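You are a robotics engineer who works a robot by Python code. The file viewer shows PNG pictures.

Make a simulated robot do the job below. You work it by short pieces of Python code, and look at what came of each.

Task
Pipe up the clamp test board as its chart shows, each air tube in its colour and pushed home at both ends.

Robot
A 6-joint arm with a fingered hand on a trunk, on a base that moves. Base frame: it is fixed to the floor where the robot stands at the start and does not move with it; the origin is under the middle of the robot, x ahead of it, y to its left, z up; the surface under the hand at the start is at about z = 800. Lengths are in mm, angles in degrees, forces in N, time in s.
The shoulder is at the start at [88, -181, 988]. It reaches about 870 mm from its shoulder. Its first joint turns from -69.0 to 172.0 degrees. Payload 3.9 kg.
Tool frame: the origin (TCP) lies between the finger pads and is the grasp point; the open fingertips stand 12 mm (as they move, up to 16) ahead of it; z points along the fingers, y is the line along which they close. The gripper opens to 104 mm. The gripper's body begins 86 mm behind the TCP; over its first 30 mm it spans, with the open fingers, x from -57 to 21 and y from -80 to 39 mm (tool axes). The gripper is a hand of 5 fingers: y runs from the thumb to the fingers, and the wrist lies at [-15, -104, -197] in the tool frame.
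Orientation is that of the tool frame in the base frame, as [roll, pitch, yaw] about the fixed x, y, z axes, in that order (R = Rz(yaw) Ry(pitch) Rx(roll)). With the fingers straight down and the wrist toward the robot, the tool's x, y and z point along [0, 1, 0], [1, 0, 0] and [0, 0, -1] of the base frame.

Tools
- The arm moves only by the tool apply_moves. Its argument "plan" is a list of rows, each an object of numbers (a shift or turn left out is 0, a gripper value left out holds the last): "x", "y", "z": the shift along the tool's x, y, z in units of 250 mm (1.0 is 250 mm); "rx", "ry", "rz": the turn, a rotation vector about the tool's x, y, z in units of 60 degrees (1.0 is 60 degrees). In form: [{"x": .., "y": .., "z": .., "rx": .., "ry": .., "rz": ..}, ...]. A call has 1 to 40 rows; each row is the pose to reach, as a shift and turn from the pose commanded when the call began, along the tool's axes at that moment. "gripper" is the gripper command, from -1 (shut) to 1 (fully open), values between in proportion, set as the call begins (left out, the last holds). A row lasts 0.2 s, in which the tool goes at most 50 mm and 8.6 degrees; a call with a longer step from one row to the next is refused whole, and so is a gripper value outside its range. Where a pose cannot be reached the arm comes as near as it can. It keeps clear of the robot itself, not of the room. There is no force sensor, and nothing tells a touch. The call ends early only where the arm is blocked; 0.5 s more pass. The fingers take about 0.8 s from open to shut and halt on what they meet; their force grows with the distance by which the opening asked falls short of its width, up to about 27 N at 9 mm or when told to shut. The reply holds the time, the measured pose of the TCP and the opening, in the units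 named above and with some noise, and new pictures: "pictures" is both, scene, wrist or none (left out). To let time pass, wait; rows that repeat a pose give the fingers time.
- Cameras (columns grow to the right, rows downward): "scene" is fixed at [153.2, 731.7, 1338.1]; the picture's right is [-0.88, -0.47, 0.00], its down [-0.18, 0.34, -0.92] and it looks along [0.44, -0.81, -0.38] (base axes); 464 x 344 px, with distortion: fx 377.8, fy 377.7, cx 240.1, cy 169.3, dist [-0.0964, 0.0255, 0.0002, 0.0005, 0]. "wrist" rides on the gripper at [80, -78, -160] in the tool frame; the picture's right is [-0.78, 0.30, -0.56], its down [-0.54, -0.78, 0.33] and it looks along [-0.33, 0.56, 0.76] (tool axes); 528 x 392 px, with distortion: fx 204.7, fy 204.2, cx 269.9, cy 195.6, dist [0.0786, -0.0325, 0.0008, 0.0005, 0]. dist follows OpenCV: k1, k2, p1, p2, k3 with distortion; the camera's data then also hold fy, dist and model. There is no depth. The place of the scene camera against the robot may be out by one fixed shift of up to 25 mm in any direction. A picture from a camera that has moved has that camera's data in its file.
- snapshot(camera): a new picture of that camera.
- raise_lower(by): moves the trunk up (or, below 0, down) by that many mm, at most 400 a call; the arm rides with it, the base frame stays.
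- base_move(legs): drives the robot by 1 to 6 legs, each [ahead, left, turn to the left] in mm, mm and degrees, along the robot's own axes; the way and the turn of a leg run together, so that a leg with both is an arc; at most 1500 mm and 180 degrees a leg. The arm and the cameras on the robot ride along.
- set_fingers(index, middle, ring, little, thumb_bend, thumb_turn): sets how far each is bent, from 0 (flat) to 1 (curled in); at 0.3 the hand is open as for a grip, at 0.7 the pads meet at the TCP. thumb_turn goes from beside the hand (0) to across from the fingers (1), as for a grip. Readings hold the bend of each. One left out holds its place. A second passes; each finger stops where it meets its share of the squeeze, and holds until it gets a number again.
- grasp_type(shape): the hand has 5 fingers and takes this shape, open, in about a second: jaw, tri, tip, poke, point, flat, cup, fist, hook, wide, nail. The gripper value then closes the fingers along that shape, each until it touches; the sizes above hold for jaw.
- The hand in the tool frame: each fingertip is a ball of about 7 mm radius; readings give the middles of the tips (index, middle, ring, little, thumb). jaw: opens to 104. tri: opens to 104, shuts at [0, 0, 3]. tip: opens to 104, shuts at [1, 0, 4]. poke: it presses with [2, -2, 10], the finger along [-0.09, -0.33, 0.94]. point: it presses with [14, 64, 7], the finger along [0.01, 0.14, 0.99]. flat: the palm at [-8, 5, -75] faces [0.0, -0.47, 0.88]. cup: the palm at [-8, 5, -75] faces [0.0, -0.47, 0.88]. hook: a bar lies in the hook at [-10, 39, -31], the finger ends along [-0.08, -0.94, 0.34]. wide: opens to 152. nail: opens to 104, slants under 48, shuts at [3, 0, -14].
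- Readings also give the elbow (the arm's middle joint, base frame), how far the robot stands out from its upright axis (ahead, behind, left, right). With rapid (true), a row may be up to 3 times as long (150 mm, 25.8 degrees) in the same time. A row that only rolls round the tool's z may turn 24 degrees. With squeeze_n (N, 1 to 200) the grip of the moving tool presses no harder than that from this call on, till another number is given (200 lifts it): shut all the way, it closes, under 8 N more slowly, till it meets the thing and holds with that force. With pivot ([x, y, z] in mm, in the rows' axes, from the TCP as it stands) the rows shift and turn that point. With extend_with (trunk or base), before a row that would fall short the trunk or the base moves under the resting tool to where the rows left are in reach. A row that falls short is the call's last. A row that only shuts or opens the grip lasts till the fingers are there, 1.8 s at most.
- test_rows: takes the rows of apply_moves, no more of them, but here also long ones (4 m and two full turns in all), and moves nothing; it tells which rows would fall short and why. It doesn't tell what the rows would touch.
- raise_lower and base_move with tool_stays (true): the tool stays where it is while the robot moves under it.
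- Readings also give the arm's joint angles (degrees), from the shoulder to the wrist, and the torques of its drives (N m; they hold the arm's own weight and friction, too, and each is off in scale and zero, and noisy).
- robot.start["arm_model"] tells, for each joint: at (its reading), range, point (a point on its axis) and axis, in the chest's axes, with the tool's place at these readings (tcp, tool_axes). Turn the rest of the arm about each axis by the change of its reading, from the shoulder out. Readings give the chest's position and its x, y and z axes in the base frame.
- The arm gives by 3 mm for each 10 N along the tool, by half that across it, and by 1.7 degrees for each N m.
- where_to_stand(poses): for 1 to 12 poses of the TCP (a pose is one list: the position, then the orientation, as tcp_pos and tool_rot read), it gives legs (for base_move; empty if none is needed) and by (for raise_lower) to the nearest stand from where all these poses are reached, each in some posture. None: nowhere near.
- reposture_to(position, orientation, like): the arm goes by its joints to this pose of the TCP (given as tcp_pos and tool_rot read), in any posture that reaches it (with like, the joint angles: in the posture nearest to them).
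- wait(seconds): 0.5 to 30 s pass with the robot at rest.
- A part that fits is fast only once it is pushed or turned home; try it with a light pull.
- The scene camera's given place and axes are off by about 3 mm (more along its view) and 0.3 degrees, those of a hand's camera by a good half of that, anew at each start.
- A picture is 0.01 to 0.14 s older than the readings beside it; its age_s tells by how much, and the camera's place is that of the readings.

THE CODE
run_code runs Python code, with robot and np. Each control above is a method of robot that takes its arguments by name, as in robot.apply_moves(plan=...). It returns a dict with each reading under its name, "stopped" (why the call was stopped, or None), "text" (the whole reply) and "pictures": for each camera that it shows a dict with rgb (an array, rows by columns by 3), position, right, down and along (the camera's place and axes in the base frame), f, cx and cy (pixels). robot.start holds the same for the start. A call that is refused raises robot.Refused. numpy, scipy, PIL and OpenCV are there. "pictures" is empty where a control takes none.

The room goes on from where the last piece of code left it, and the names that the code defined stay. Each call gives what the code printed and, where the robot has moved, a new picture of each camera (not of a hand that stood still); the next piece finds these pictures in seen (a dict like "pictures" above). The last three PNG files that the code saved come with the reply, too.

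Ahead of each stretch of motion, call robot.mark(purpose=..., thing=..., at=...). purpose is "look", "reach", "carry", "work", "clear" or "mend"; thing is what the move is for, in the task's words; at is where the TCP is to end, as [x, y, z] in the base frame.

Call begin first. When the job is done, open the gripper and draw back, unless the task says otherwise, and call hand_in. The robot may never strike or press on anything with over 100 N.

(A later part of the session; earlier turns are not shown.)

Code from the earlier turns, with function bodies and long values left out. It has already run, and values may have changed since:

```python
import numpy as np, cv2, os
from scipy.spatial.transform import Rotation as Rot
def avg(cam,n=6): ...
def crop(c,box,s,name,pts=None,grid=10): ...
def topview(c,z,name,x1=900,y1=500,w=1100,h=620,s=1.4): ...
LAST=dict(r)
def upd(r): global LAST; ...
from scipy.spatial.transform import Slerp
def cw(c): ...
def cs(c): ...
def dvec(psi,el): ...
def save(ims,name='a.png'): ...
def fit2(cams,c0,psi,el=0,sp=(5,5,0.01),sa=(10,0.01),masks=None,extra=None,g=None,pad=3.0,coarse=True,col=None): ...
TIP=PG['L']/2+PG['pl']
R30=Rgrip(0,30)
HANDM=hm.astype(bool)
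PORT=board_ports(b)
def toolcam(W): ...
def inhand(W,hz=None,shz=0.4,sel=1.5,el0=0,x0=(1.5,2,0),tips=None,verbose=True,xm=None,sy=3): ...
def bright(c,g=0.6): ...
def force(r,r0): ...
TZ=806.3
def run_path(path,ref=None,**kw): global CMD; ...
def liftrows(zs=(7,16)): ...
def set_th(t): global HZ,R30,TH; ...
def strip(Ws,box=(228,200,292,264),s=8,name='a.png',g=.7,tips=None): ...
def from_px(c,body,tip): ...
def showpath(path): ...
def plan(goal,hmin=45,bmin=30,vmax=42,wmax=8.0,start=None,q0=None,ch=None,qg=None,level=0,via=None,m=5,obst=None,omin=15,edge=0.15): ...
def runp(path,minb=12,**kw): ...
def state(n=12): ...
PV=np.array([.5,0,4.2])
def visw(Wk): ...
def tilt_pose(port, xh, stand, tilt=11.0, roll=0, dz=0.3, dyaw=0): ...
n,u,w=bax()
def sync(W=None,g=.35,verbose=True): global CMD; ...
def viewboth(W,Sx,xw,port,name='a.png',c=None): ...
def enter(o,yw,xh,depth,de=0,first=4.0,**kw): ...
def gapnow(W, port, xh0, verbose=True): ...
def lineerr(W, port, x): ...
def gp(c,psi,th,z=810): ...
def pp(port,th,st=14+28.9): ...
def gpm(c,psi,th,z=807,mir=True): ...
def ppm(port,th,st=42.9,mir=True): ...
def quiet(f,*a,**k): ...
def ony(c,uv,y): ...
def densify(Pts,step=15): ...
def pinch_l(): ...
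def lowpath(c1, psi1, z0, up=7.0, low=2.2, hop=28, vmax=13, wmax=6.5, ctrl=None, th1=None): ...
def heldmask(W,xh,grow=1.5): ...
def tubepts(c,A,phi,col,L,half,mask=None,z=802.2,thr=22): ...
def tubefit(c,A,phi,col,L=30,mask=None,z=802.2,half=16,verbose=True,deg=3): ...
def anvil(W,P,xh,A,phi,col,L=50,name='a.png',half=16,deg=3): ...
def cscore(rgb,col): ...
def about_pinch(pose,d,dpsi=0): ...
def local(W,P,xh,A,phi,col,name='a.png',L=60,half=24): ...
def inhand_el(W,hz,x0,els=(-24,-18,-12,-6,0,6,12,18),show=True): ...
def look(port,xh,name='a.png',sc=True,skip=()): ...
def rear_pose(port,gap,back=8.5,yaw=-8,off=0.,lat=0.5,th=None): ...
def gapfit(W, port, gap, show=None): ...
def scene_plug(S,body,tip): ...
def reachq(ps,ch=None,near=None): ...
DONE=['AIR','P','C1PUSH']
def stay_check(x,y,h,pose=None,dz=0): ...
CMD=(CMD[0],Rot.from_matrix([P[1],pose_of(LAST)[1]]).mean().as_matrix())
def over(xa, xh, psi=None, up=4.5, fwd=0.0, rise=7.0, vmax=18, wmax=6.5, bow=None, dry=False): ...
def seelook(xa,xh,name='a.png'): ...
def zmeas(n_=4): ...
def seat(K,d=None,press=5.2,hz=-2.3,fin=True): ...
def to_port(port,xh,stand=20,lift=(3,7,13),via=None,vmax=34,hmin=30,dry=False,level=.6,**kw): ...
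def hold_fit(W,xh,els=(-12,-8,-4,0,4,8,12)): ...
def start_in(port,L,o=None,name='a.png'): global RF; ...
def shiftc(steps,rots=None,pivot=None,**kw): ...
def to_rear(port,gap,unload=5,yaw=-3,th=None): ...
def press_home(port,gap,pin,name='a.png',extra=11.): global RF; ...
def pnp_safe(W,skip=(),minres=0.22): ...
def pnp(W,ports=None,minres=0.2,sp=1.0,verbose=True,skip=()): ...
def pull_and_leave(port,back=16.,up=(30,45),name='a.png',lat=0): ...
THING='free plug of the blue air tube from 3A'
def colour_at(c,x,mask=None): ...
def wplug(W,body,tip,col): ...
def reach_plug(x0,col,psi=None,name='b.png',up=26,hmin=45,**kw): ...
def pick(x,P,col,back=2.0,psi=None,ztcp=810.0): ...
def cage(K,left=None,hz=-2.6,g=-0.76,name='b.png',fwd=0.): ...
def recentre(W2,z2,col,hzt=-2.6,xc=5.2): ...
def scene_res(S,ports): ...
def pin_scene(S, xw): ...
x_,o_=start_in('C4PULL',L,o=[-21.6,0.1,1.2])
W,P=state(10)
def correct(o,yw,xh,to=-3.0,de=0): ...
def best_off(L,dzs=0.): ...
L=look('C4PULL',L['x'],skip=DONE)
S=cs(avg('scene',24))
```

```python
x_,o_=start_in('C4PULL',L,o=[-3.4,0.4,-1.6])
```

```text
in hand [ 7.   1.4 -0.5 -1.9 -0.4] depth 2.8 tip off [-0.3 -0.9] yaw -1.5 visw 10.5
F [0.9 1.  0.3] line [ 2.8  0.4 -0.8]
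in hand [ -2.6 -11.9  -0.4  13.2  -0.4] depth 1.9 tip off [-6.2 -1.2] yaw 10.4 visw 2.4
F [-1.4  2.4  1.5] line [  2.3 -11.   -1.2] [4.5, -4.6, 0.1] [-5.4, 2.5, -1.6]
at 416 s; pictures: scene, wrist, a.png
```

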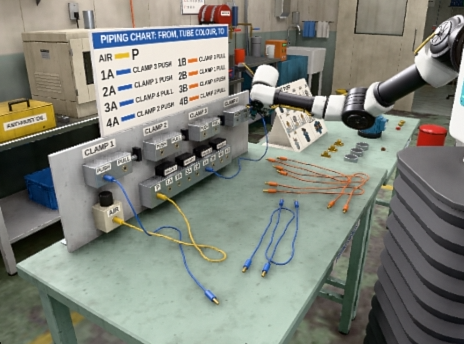

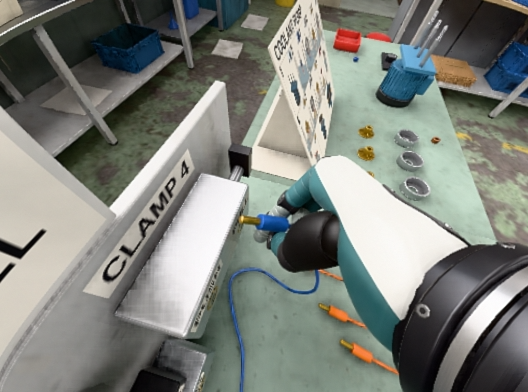

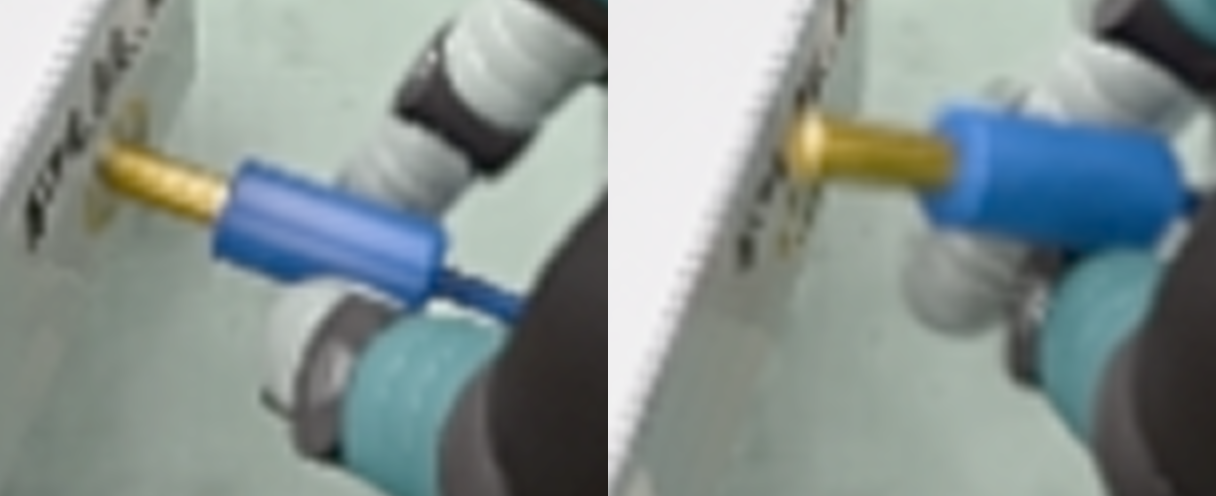

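```python
set_th(20)
goal=gp((630,-235),62,20,822)
pre=[(CMD[0]-a*n+[0,0,-b],CMD[1]) for a,b in ((4,0),(12,2),(24,8))]
path=pre+plan(goal,start=pre[-1],hmin=30,bmin=30,vmax=24,wmax=5,level=.3,omin=15);showpath(path[::2])
robot.mark(purpose='mend',thing='set the blue plug down to grip it anew',at=goal[0].round(0).tolist())
r=runp(path,minb=5)
W,P=state(8);crop(bright(cw(W),.75),(130,80,400,330),4,'a.png',None,20);
```

```text
[ 755. -485.  976.] [-5. 30. -0.]
[ 735. -484.  968.] [-5. 30. -0.]
[ 726. -466.  954.] [ 0. 25. -1.]
[ 716. -434.  933.] [ 9. 22. -1.]
[ 705. -398.  911.] [18. 20. -1.]
[ 692. -362.  891.] [28. 20. -0.]
[ 678. -326.  871.] [37. 20. -0.]
[ 661. -291.  852.] [47. 20.  0.]
[ 641. -257.  833.] [57. 20.  0.]
[ 629. -237.  823.] [62. 20. -0.]
rows 19 ikerr 0.0 margin 29 sv 64 dq 4 board 16 table 27 q end [ -5.  30.   0.  98.   3. -59.  74.]
t 421.1 tcp [629.0, -236.0, 821.0] rot [179.9, -20.2, 61.8] open 2.3 stopped None
  q [-4.7, 29.8, 0.0, 98.2, 2.5, -58.8, 74.4] base [24.7, -58.5, 28.0] trunk [-384.0, 73.0]
  bend [0.74, 1.0, 1.0, 1.0, 0.73, 1.0] tips [[4.2, -4.7, -0.7], [-8.8, -2.2, -58.2], [-24.9, -4.5, -66.6], [-37.4, -5.2, -69.8], [-7.3, 2.9, -2.1]]
at 421 s; pictures: scene, wrist, a.png
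```

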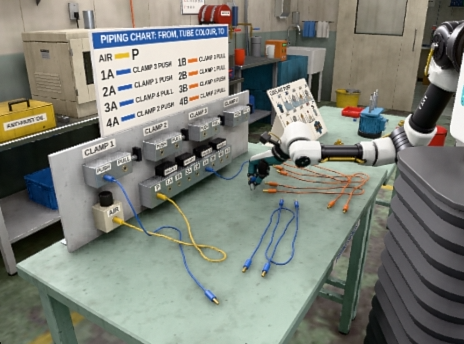

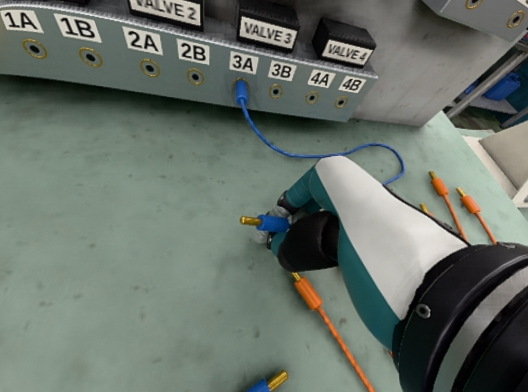

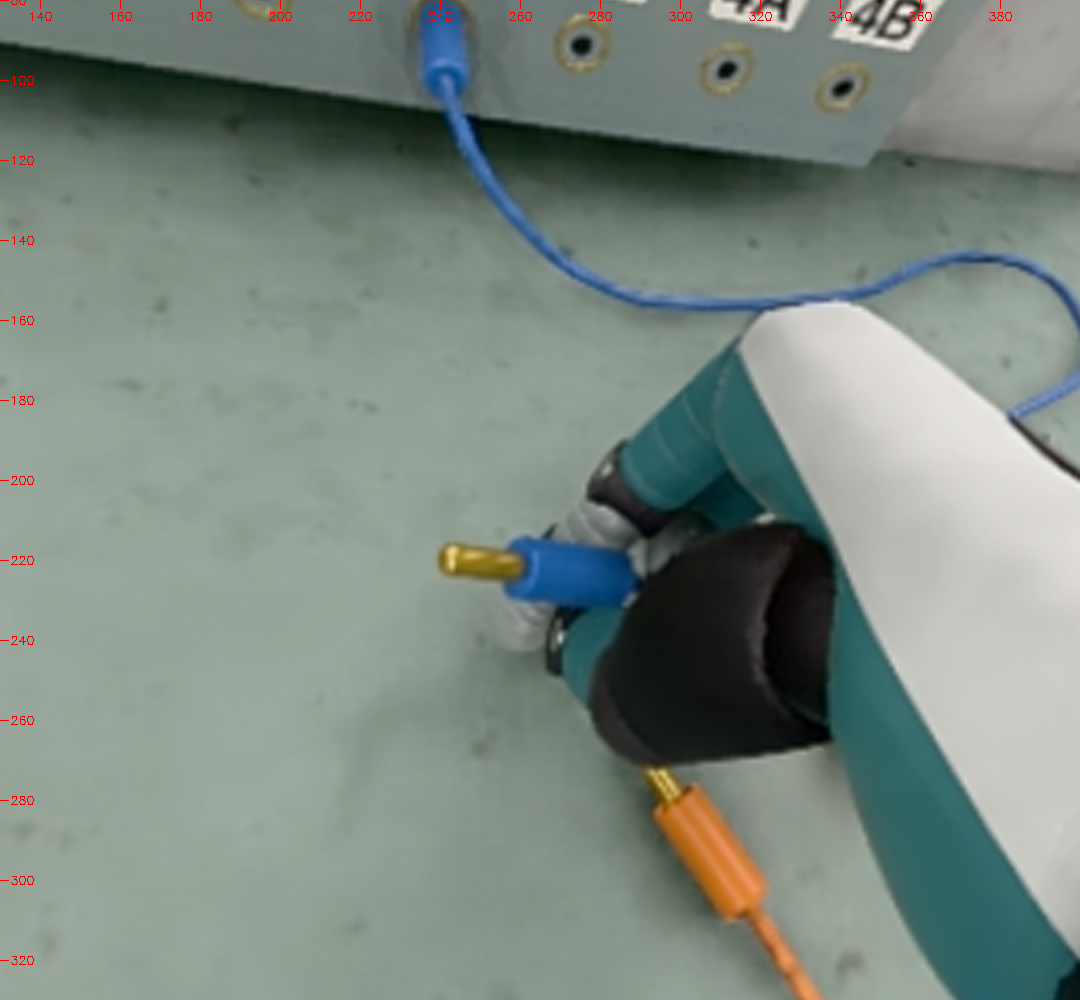

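```python
r=run_path(liftrows((-5,-10)))
set_th(30);g=gp((630,-235),62,30,834)
a=CMD;sl=Slerp([0,1],Rot.from_matrix([a[1],g[1]]))
r=run_path([a,a,a,a]+[(a[0]+(g[0]-a[0])*f,sl(f).as_matrix()) for f in (.3,.7,1)],gripper=-0.4)
W,P=state(8);crop(bright(cw(W),.75),(170,150,340,310),6,'a.png',None,10);
```

```text
at 424 s; pictures: scene, wrist, a.png
```

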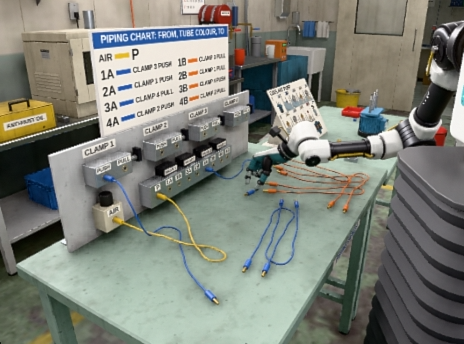

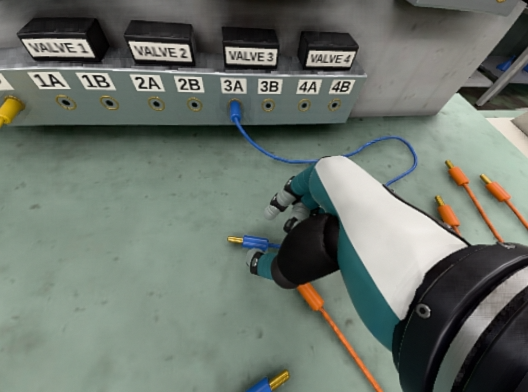

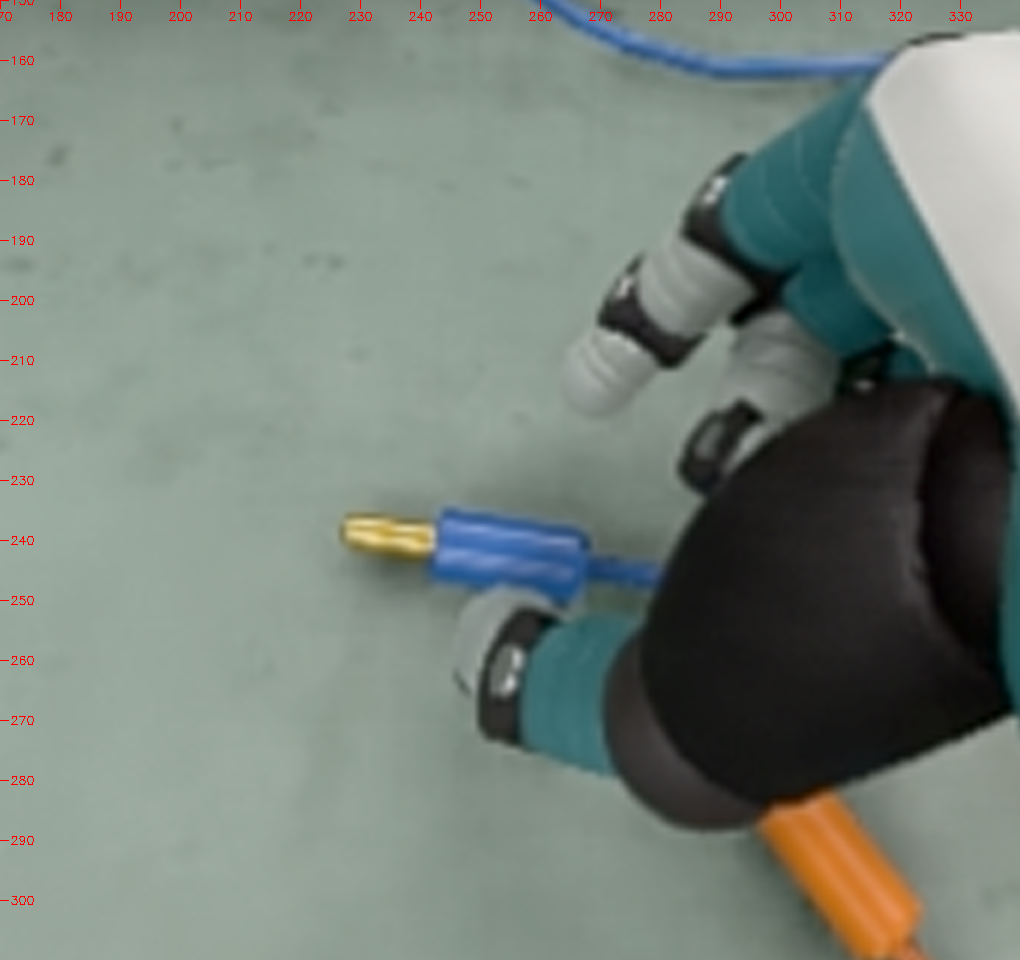

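```python
x=wplug(W,(255,243),(228,238),'b');sync(W)
a_,ps=from_px(cw(W),(310,296),(298,281));xE1,sd,e=fit2([cw(W)],[575.9,-270.6,TZ],25.4,masks=[HANDM],sa=(3,.01));print('E1',xE1,sd,e)
xh,W,P=pick(x,P,'b')
robot.mark(purpose='carry',thing='blue plug onto an orange plug, to seat it in the pinch',at=[xE1[0]-5,xE1[1]-3,829])
r=over(xE1,xh,psi=xE1[3]+12,rise=6);K=seelook(xE1,xh)
```

```text
plug [ 631.3 -228.8   71.8] sd [0.1 0.1 0.3] e 5.6 colour b 
measured - commanded [ 1.  -0.  -0.6]
E1 [ 575.5 -272.1  806.3   25.9    0. ] [0.1 0.2 0.  1.1 0. ] 10.411552622286804
in hand [ 4.6  4.4 -5.5  0.6 -0.2] tip [33.5  4.7 -5.6] e 5.6
visw 6.7 z 812.5 811.3116114239348 [1.2, 6.7, 4.3] [1.9, -13.4, 3.0]
rows 11 ikerr 0.0 margin 37 sv 72 dq 10 board 115 table 16 q end [-19.  31.   0. 107. -13. -62. 112.]
t 430.9 tcp [575.7, -277.9, 827.8] rot [-179.9, -30.3, 37.0] open 6.4 stopped None
  q [-18.9, 30.2, 0.0, 107.2, -14.2, -62.5, 112.5] base [24.7, -58.5, 28.0] trunk [-384.0, 73.0]
  bend [0.68, 0.98, 0.99, 1.0, 0.66, 1.0] tips [[1.3, 8.7, 3.5], [-7.9, -3.0, -55.4], [-25.1, -5.3, -62.3], [-35.7, -7.2, -67.3], [1.3, -14.7, 1.9]]
visw 7.2 anvil [ 574.3 -270.1   26. ] sd [0.3 0.2] held [ 575.5 -272.4  821.1] 37.8 | ahead 0.1 left -2.6 z 827.8 826.5733980642236 829.088772946959
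at 431 s; pictures: scene, wrist, a.png
```

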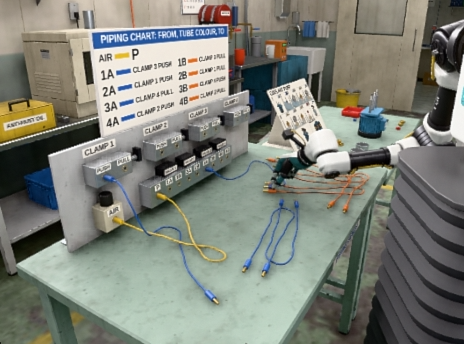

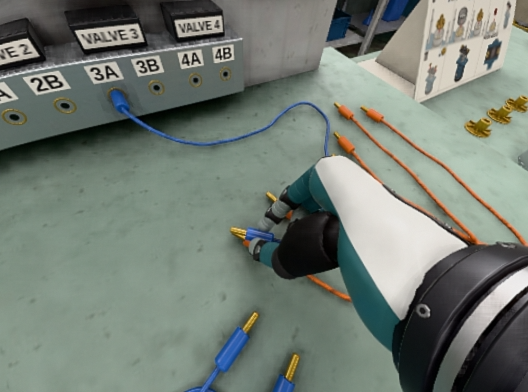

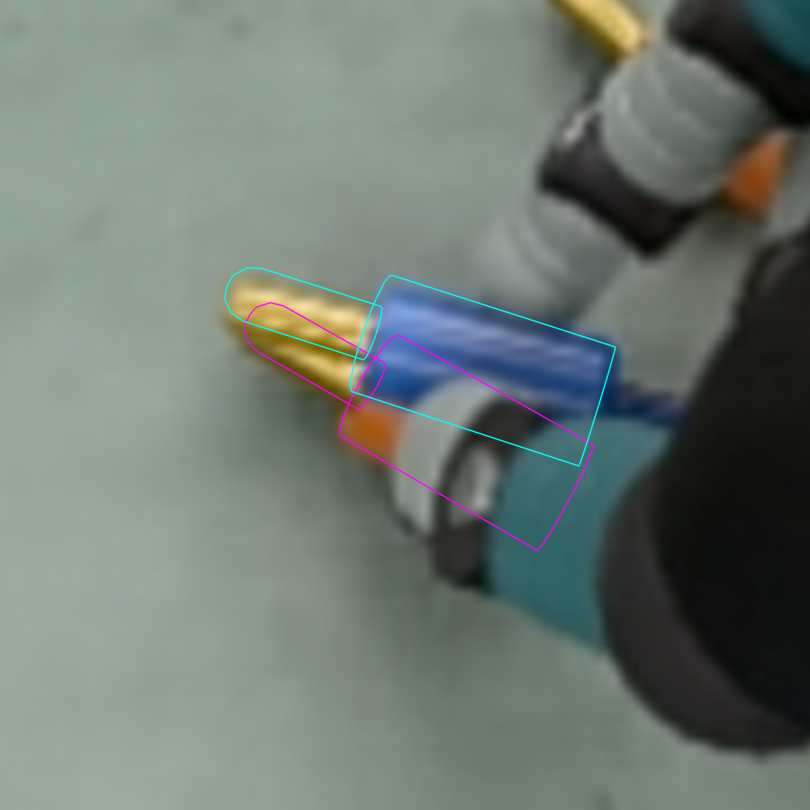

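```python
z2,W2=cage(K,left=-2.0,hz=-3.6)
```

```text
contact z 825.6 (expected 824.6) -> hz -3.6 [1.0, 12.7, 4.4] [1.7, -15.0, 3.7] visw 9.8
at 433 s; pictures: scene, wrist, b.png
```

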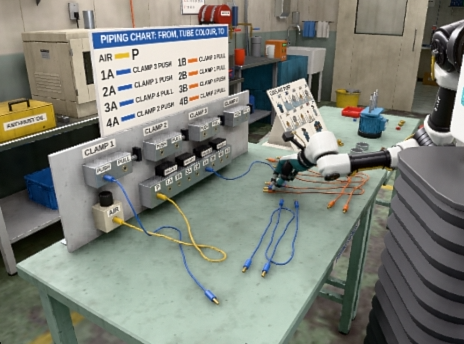

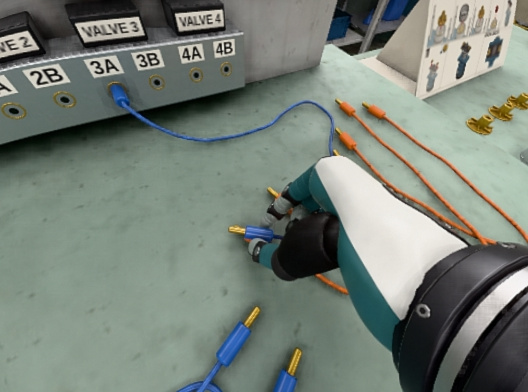

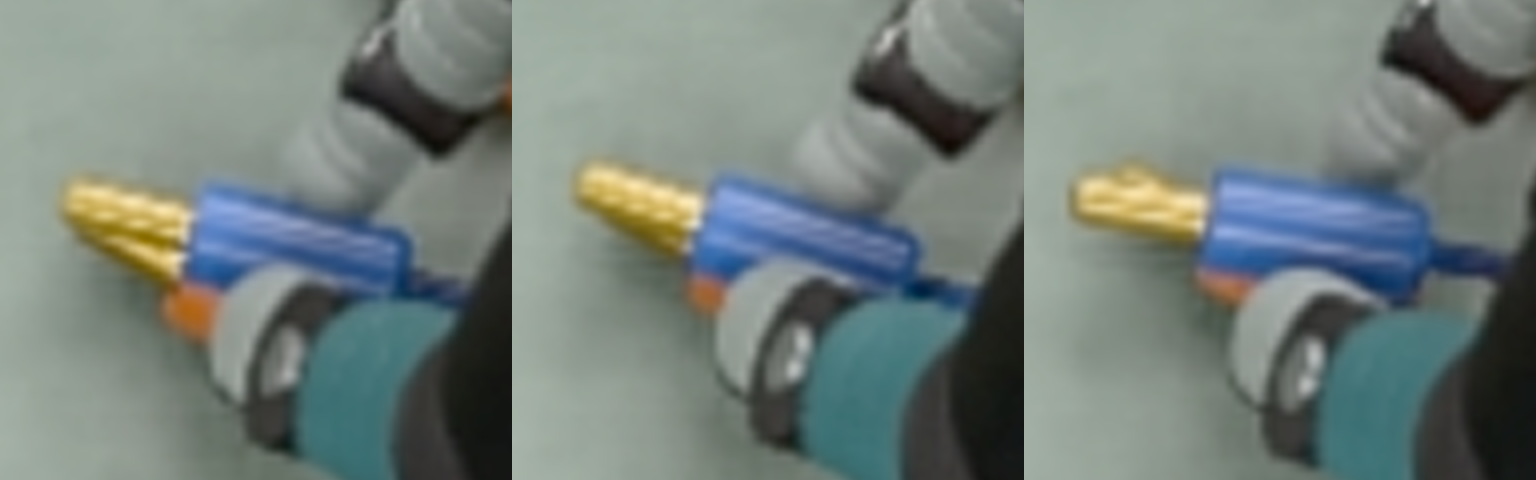

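```python
def close_seated(col,W2,xc=5.2):
    r=upd(robot.apply_moves(plan=[dict(x=0)]*4,gripper=-1,squeeze_n=8));z,W1=zmeas(8);hz=818.95-z
    xh,ct,m=inhand(W1,hz=hz,x0=(xc,1.8,2));vw=visw(W1)[3];print('hz %.1f'%hz,r['fingertips'][0],r['fingertips'][4],'visw %.1f'%vw);strip([W2,W1],box=(222,204,286,264),s=8,name='b.png')
    assert colour_at(ct,xh)==col and r['fingertips'][0][1]-r['fingertips'][4][1]>15 and 7.3<vw<10.3,'grip not good'
    xh[3]=np.clip(xh[3],-4,4);return xh
def approach(port,xh,**kw):
    robot.mark(purpose='carry',thing=THING+' to port '+port,at=tilt_pose(port,xh,0,0)[0].round(0).tolist())
    r=to_port(port,xh,**kw);assert r is not None
    W,P=state(10);sync(W);o=hold_fit(W,xh);xh=o[3,:5];assert colour_at(toolcam(W),xh) is not None and visw(W)[3]>6.5,'plug lost'
    L=look(port,xh,name='c.png');dz=pin_scene(cs(avg('scene',24)),L['xw']);return L,dz
xh=close_seated('b',W2)
THING='blue air tube from 3A'
L,dz=approach('C4PULL',xh)
```

```text
in hand [ 5.5  2.  -3.5  8.8 -0. ] tip [34.   6.4 -3.5] e 10.0
hz -3.5 [0.9, 9.4, 3.9] [0.8, -11.6, 3.0] visw 7.6
rows 16 ikerr 0.0 margin 25 sv 56 dq 4 board 43 table 31 q end [ 19.  48.   0.  74.   0. -87. 121.]
t 439.0 tcp [726.0, -487.1, 976.8] rot [179.9, -30.0, -6.7] open 9.0 stopped None
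  q [17.6, 49.0, 0.0, 75.9, 0.9, -88.4, 122.1] base [24.7, -58.5, 28.0] trunk [-384.0, 73.0]
  bend [0.67, 1.0, 1.0, 1.0, 0.67, 1.0] tips [[0.9, 9.4, 3.9], [-8.4, -2.1, -58.7], [-24.6, -5.1, -65.2], [-36.6, -4.9, -71.3], [2.4, -12.0, 2.6]]
measured - commanded [-1.3 -0.  -1.3]
pitch {-12: np.float64(9.55), -8: np.float64(8.29), -4: np.float64(7.05), 0: np.float64(6.31), 4: np.float64(6.27), 8: np.float64(7.06), 12: np.float64(7.38)} yaw [-3.5 -1.7  0.2  1.5  3.3  5.1  6.8]
pnp [-0.2 -0.4  0.2] {'C4PUSH': [0.1, -0.0], 'C4PULL': [-0.1, -0.0]}
in hand [ 5.7  2.4 -3.5  1.5  0. ] visw 7.7 | tip kin [-20.8  -0.6  -1. ] pnp [-20.5  -0.1  -0.9] yaw -2.6 el -0.0 | centre off axis [ 1.1 -0.9]
pin above fit 0.9 mm (contrast 28)
at 439 s; pictures: scene, wrist, b.png, c.png
```

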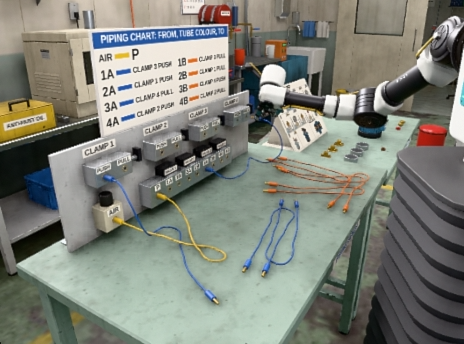

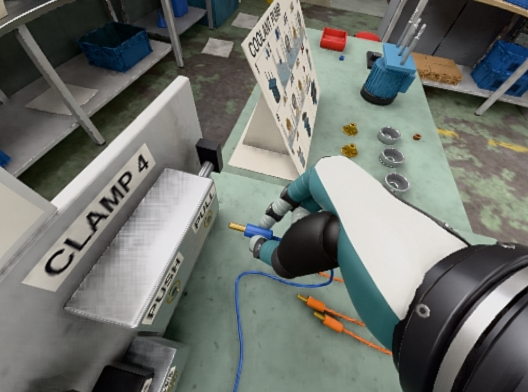

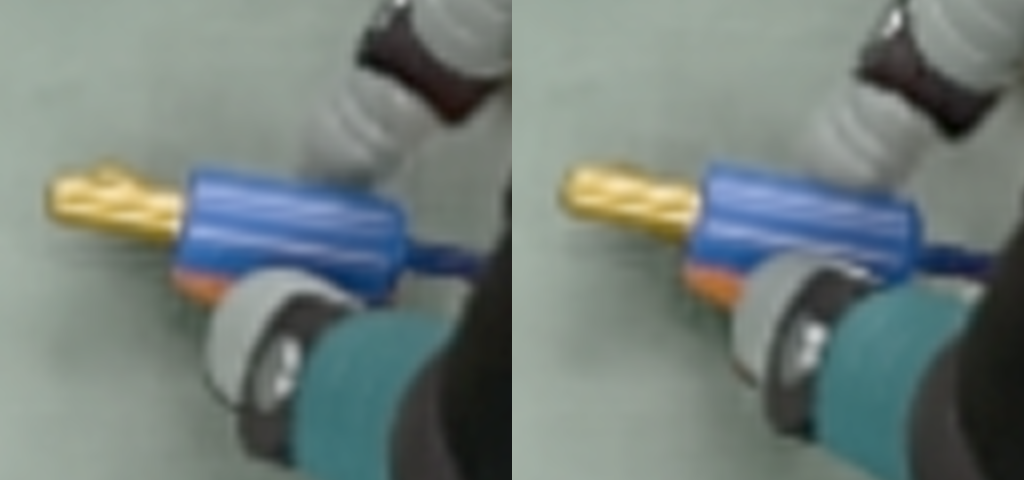

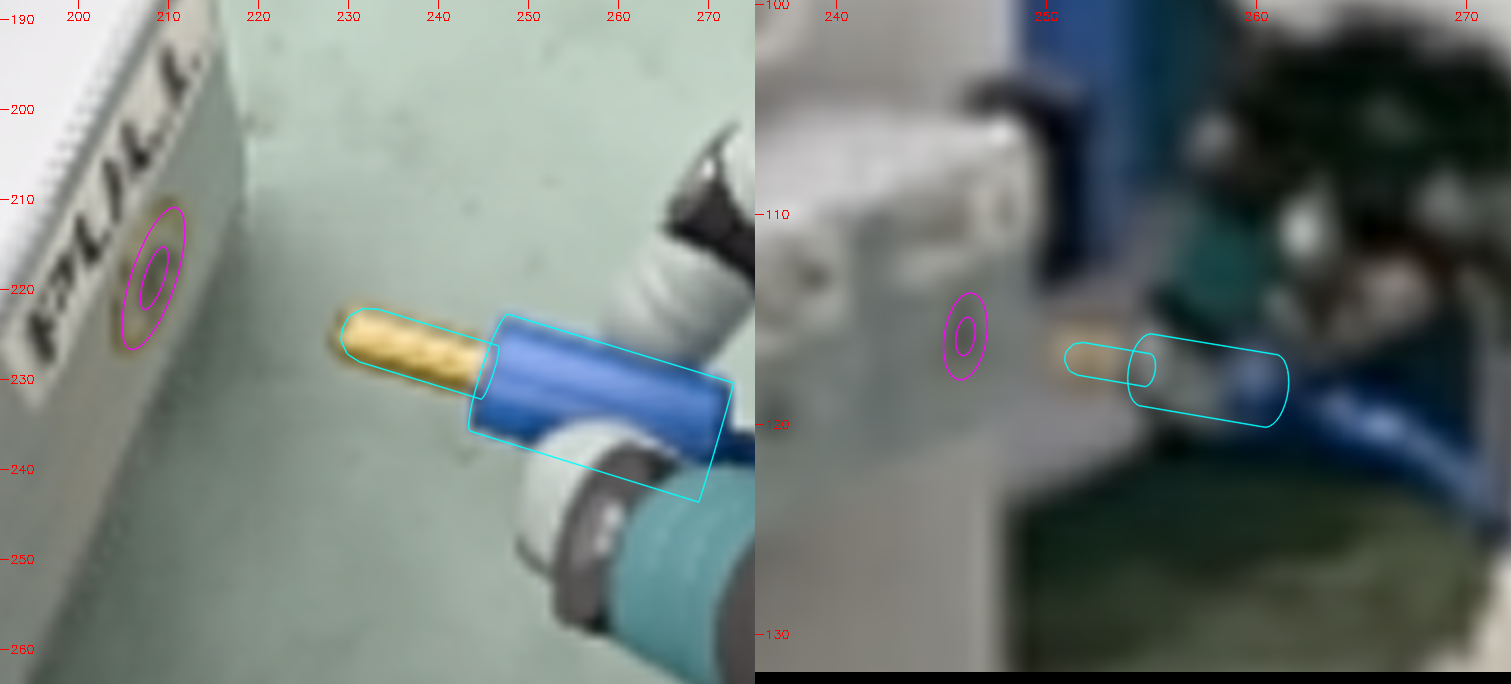

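```python
def tilt_x(x,dz):
    x=x.copy();x[4]+=np.degrees(dz/TIP);x[3]+=.43*np.degrees(dz/TIP);return x
def near(port,L,dz):
    x=tilt_x(L['x'],dz);o=best_off(L)+[0,.43*dz,dz];yw=L['yaw']+x[3]-L['x'][3]
    r=correct(o,yw,x,to=-3.2,de=-np.clip(L['el']+x[4]-L['x'][4],-6,6)*.7)
    L=look(port,x,name='c.png');dz=pin_scene(cs(avg('scene',24)),L['xw']);return L,dz
def start_in(port,L,o=None,name='a.png',T=9.0):
    global RF
    xh=L['x'];RF=LAST;o=best_off(L) if o is None else np.array(o)
    r=enter(o*[1,1.1,1.2],np.clip(L['yaw'],-3,3)*.7,xh,3.0)
    W,P=state(8);x_,o_=gapnow(W,port,xh);F=force(r,RF);print('F',F,'line',lineerr(W,port,x_));Ws=[W]
    if o_[0]>1.5 and abs(x_[0]-xh[0])<1.5 and F[0]<3.5:
        robot.mark(purpose='work',thing='push the plug into port '+port,at=(CMD[0]+7*n).round(0).tolist())
        r=shiftc([(T*f,.9*f,.4*f) for f in (.25,.5,.75,1)],[(-1.5*f,0) for f in (.25,.5,.75,1)],PV)
        W,P=state(8);x_,o_=gapnow(W,port,x_);print('F',force(r,RF),'line',lineerr(W,port,x_),r['fingertips'][0],r['fingertips'][4]);Ws.append(W)
    strip(Ws,box=(216,200,292,262),s=8,name=name);return x_,o_
L,dz=near('C4PULL',L,0.9)
o=best_off(L);print(o)
if np.abs(o[1:]).max()<1.7 and abs(dz)<2:x_,o_=start_in('C4PULL',L)
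```

```text
pnp [-0.1 -0.2  0. ] {'C4PUSH': [0.1, 0.0], 'C4PULL': [-0.1, -0.1]}
in hand [ 5.8  2.4 -3.5  2.5  1.8] visw 7.7 | tip kin [-2.9 -0.7 -0.3] pnp [-3.  -0.8 -0.1] yaw 0.1 el 0.7 | centre off axis [-0.8 -0.5]
pin above fit 0.1 mm (contrast 23)
[-3.  -0.7 -0.2]
in hand [ 5.6  2.3 -3.5  0.6  1.8] depth 2.1 tip off [-0.3 -0.3] yaw -1.8 visw 7.7
F [ 2.5 -1.  -1.3] line [ 2.1  0.5 -0.6]
in hand [ 3.1  2.3 -3.5  1.1  1.8] depth 4.6 tip off [-1.2  1.6] yaw -2.6 visw 7.3
F [ 5.   0.5 -0.2] line [ 4.7 -0.   1.4] [0.9, 9.4, 3.9] [-0.2, -11.3, 1.8]
at 442 s; pictures: scene, wrist, c.png, a.png
```

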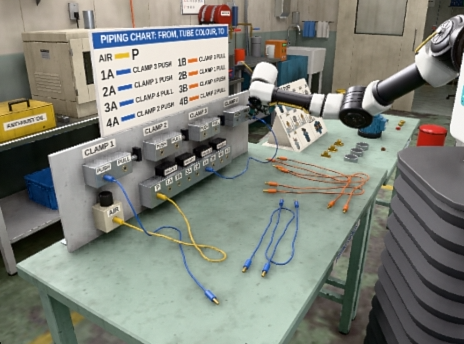

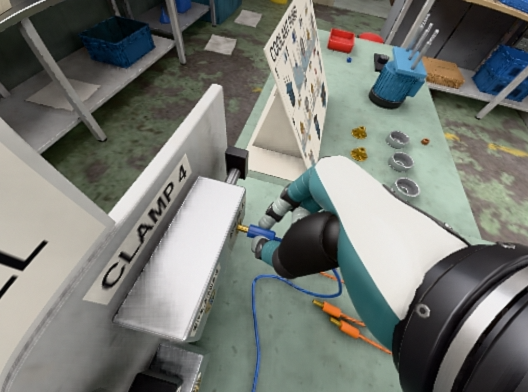

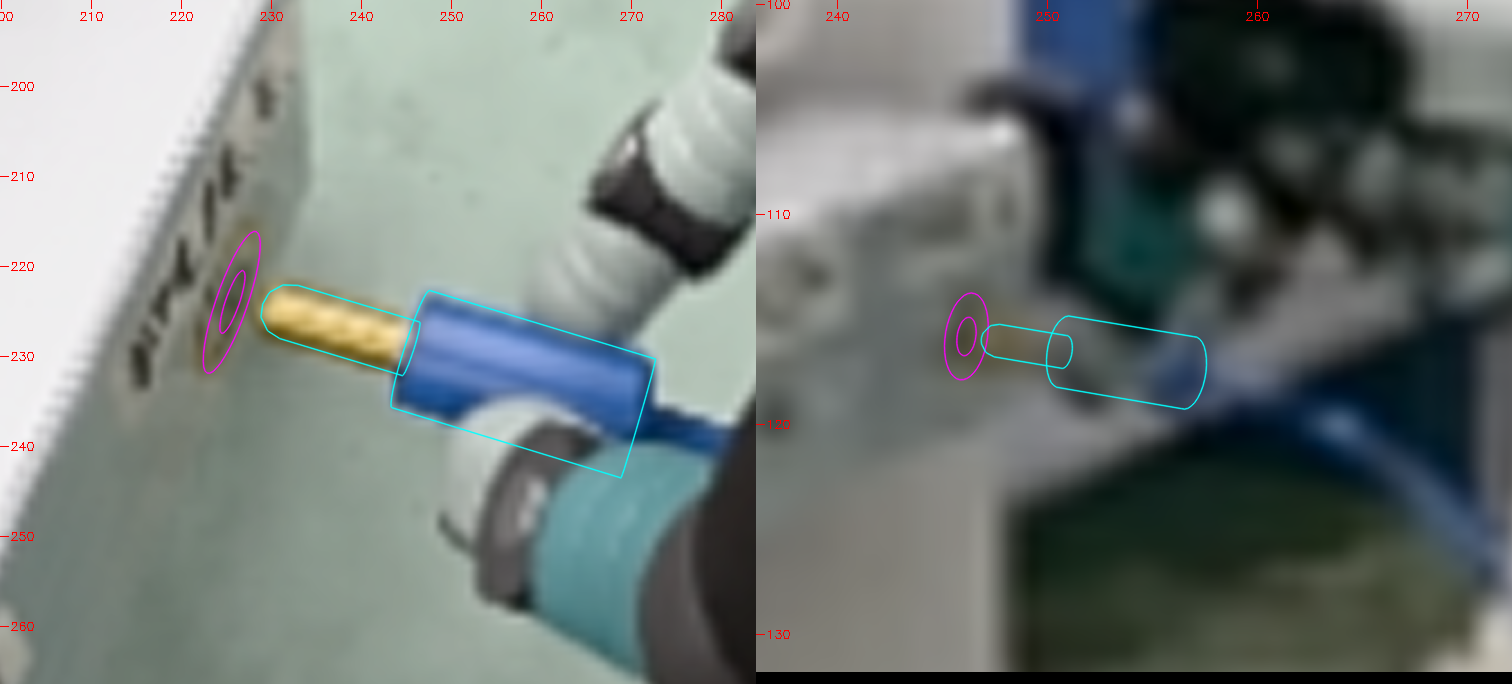

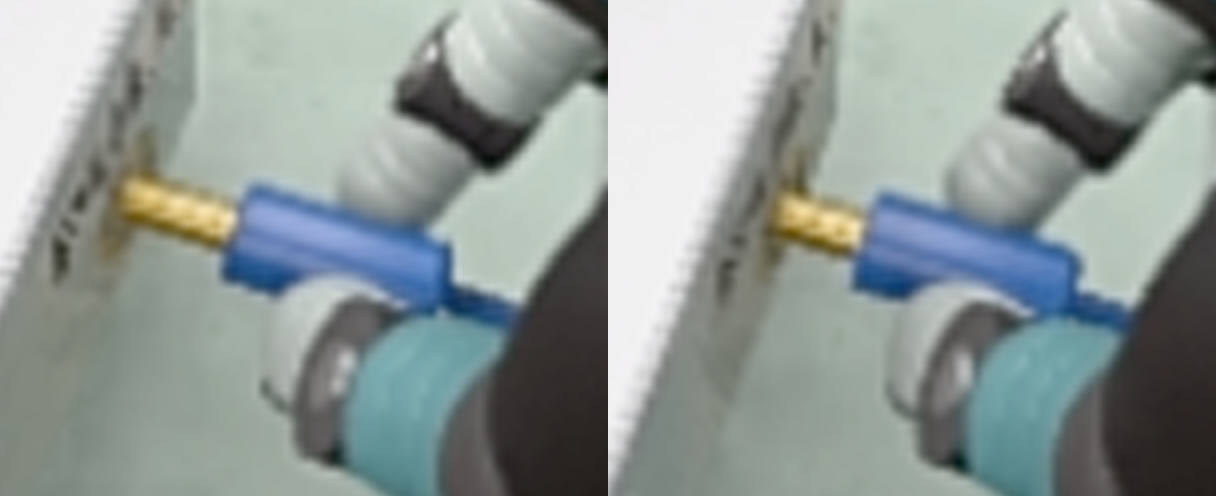

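```python
r=shiftc([(-1,-.3,-1.0),(-1,-.5,-2.0)]);W,P=state(8);x_,o_=gapnow(W,'C4PULL',x_);print('F',force(r,RF),'line',lineerr(W,'C4PULL',x_));Ws=[W]
r=shiftc([(0,0,0),(0,0,0),(2,.2,-.1),(4,.4,-.2),(6,.6,-.3)],gripper=-1,squeeze_n=12);W,P=state(8);x_,o_=gapnow(W,'C4PULL',x_);print('F',force(r,RF),'line',lineerr(W,'C4PULL',x_),r['fingertips'][0],r['fingertips'][4]);Ws.append(W)
strip(Ws,box=(216,200,292,262),s=8)
```

```text
in hand [ 3.2  2.4 -3.5  0.2  1.8] depth 6.4 tip off [-0.5 -0.3] yaw -3.5 visw 7.3
F [ 6.3  0.  -1.7] line [ 6.4  1.1 -0.6]
in hand [ 2.1  1.8 -3.5  2.   1.8] depth 9.1 tip off [-0.2  0.2] yaw -1.7 visw 7.2
F [ 9.4 -0.2 -2.6] line [ 9.1  0.6 -0.1] [0.9, 9.4, 3.9] [-0.3, -11.7, 2.3]
at 444 s; pictures: scene, wrist, a.png
```

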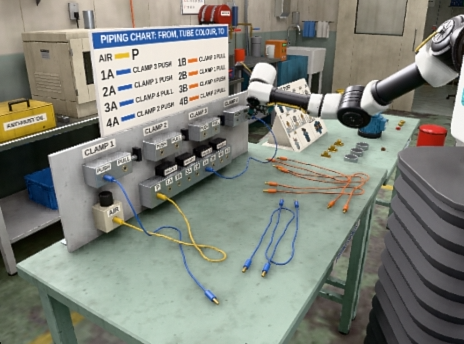

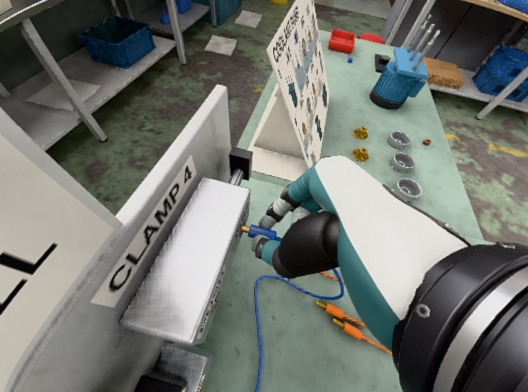

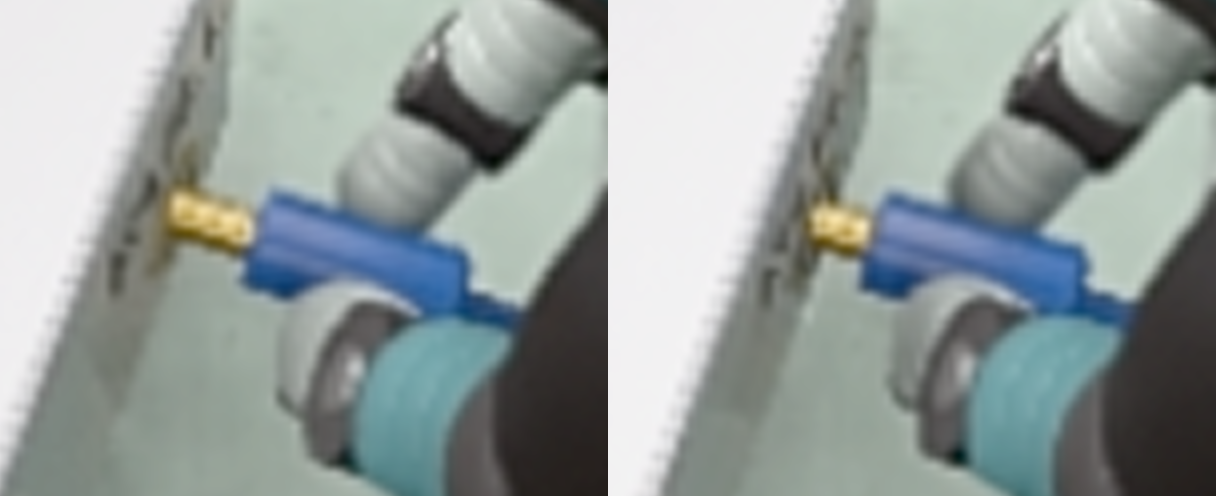

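```python
def press_home(port,gap,pin,name='a.png',extra=10.5,g=-0.91,sq=8):
    global RF
    l=np.clip(-0.3-pin[1],-3,3)*.8;v=np.clip(-0.3-pin[2],-3,3)*.8;free=-pin[0]-(gap+25+5.3)
    r=shiftc([(0,l,v)]*2,gripper=g,squeeze_n=sq);RF=LAST;T=max(free,0)+gap+extra;W,P=state(4);Ws=[W];print(r['fingertips'][0],r['fingertips'][4])
    robot.mark(purpose='work',thing='press the plug home in port '+port,at=(PORT[port]-33*n+3*w).round(0).tolist())
    m=int(np.ceil(T/3));r=shiftc([(T*f,1.4*f,.6*f) for f in np.linspace(0,1,m+1)[1:]]);W,P=state(8);F=force(r,RF);print('F',F,r['fingertips'][0],r['fingertips'][4]);g=gapfit(W,port,0.5);Ws.append(W)
    strip(Ws,box=(216,200,286,258),s=9,name=name);return g,F
robot.mark(purpose='reach',thing='tube behind the plug in CLAMP 4 PULL',at=rear_pose('C4PULL',7.3)[0].round(0).tolist())
g_,pin,W=to_rear('C4PULL',7.3,unload=6,yaw=-6)
if abs(pin[1])<3 and abs(pin[2])<3 and -pin[0]>g_+25+6 and g_<10:
    g_,F=press_home('C4PULL',g_,pin)
```

```text
gap 7.6 left -0.7 yaw -0.8 pinch [-41.5  -0.4  -1.1]
[1.4, 7.2, 3.1] [-0.2, -8.8, 1.3]
F [0.9 4.  0.7] [0.8, 10.8, 4.7] [-0.6, -12.4, 3.8]
gap 6.0 left -0.5 yaw -2.9 pinch [-20.4  -0.9   1.5]
at 451 s; pictures: scene, wrist, a.png
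```

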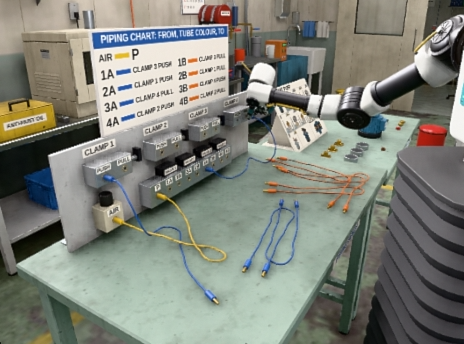

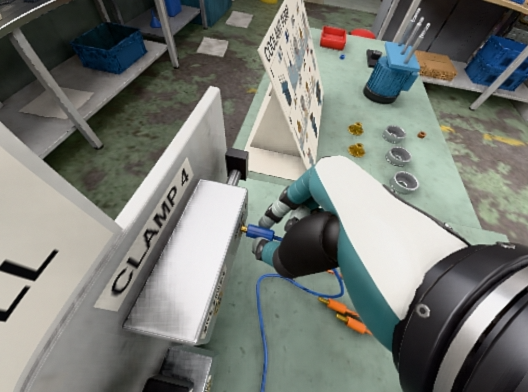

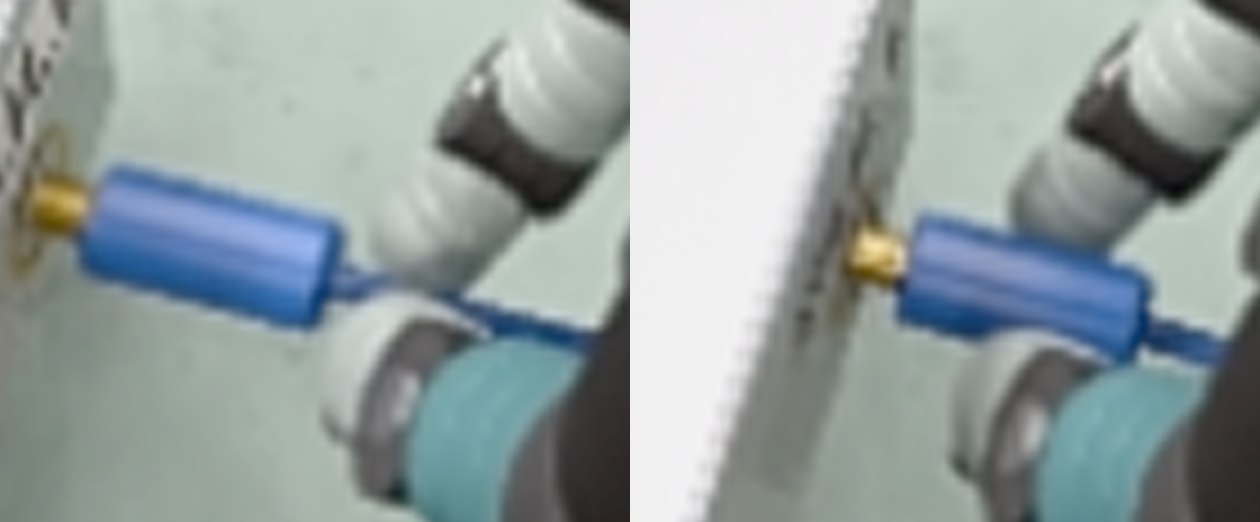

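```python
def press_home(port,gap,pin,name='a.png',extra=10.5,g=-1,sq=20,zt=-0.9):
    global RF
    l=np.clip(-0.3-pin[1],-3,3)*.8;v=np.clip(zt-pin[2],-3,3)*.8;free=-pin[0]-(gap+25+5.3);adv=max(0,free-2.2)
    r=shiftc([(adv,l,v)]*2,gripper=g,squeeze_n=sq);RF=LAST;T=max(free-adv,0)+gap+extra;W,P=state(4);Ws=[W];print(r['fingertips'][0],r['fingertips'][4])
    if r['fingertips'][0][1]-r['fingertips'][4][1]<11:
        strip(Ws,box=(216,200,286,258),s=9,name=name);print('tips crossed');return gap,np.zeros(3)
    robot.mark(purpose='work',thing='press the plug home in port '+port,at=(PORT[port]-33*n+3*w).round(0).tolist())
    m=int(np.ceil(T/3));r=shiftc([(T*f,1.8*f,.8*f) for f in np.linspace(0,1,m+1)[1:]]);W,P=state(8);F=force(r,RF);print('F',F,r['fingertips'][0],r['fingertips'][4]);g=gapfit(W,port,0.5);Ws.append(W)
    strip(Ws,box=(216,200,286,258),s=9,name=name);return g,F
robot.mark(purpose='mend',thing='press the plug home in CLAMP 4 PULL',at=rear_pose('C4PULL',6.0)[0].round(0).tolist())
g_,pin,W=to_rear('C4PULL',6.0,unload=0,yaw=-8)
if abs(pin[1])<3 and abs(pin[2])<3 and -pin[0]>g_+25+6 and g_<10:
    g_,F=press_home('C4PULL',g_,pin,zt=-1.2)
```

```text
gap 5.3 left -0.8 yaw -1.8 pinch [-39.8  -1.2  -0.2]
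[1.5, 7.5, 5.4] [0.1, -9.8, 3.0]
F [21.8  0.4  0.2] [0.5, 6.5, 5.0] [-0.2, -7.1, 3.1]
gap 1.1 left -1.2 yaw 0.0 pinch [-29.2  -1.4  -0.3]
at 456 s; pictures: scene, wrist, a.png
```

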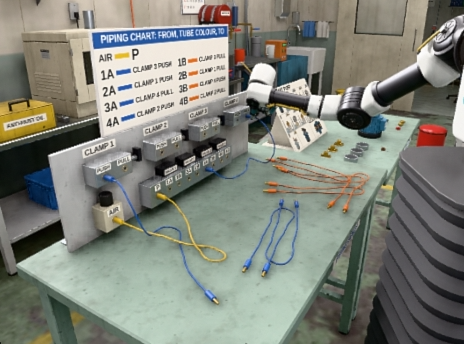

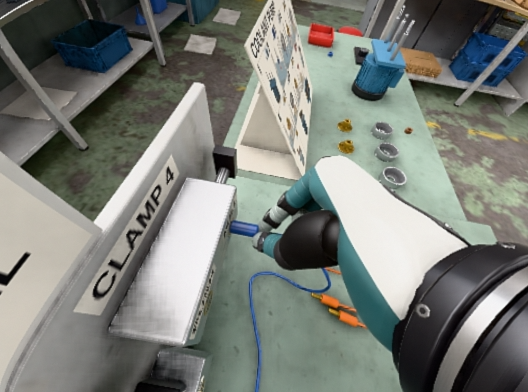

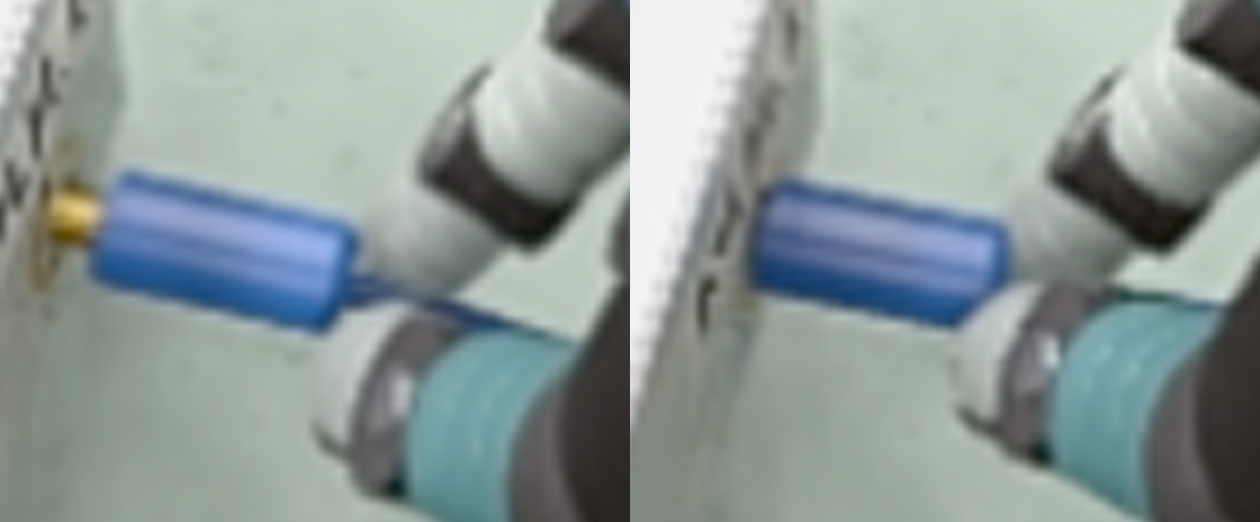

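```python
I=pull_and_leave('C4PULL',back=17,up=(35,40),name='b.png')
Sx=avg('scene',10); S=cs(Sx); W,P=state(8); save([crop(bright(S,.8),(190,100,380,230),5,None,None,20)],'a.png'); topview(bright(cw(W),.8),803,'c.png',x1=850,y1=-200,w=500,h=560,s=1.6)
```

```text
pull F [-7.3  1.4 -0.3] [1.3, 5.5, 5.0] [-0.2, -7.1, 3.1]
gap 0.5 left 0.0 yaw -1.5 pinch [-34.9   0.1  -0.9]
pnp: too few ['C4PUSH']
front (in,left,up) [ 0.8 -0.2  0. ] yaw -0.3 el 1.2 e 5.6 | centre in level frame [ 62.6   9.9 -42.6]
measured - commanded [-0.9 -1.6  0.8]
at 459 s; pictures: scene, wrist, b.png, a.png, c.png
```

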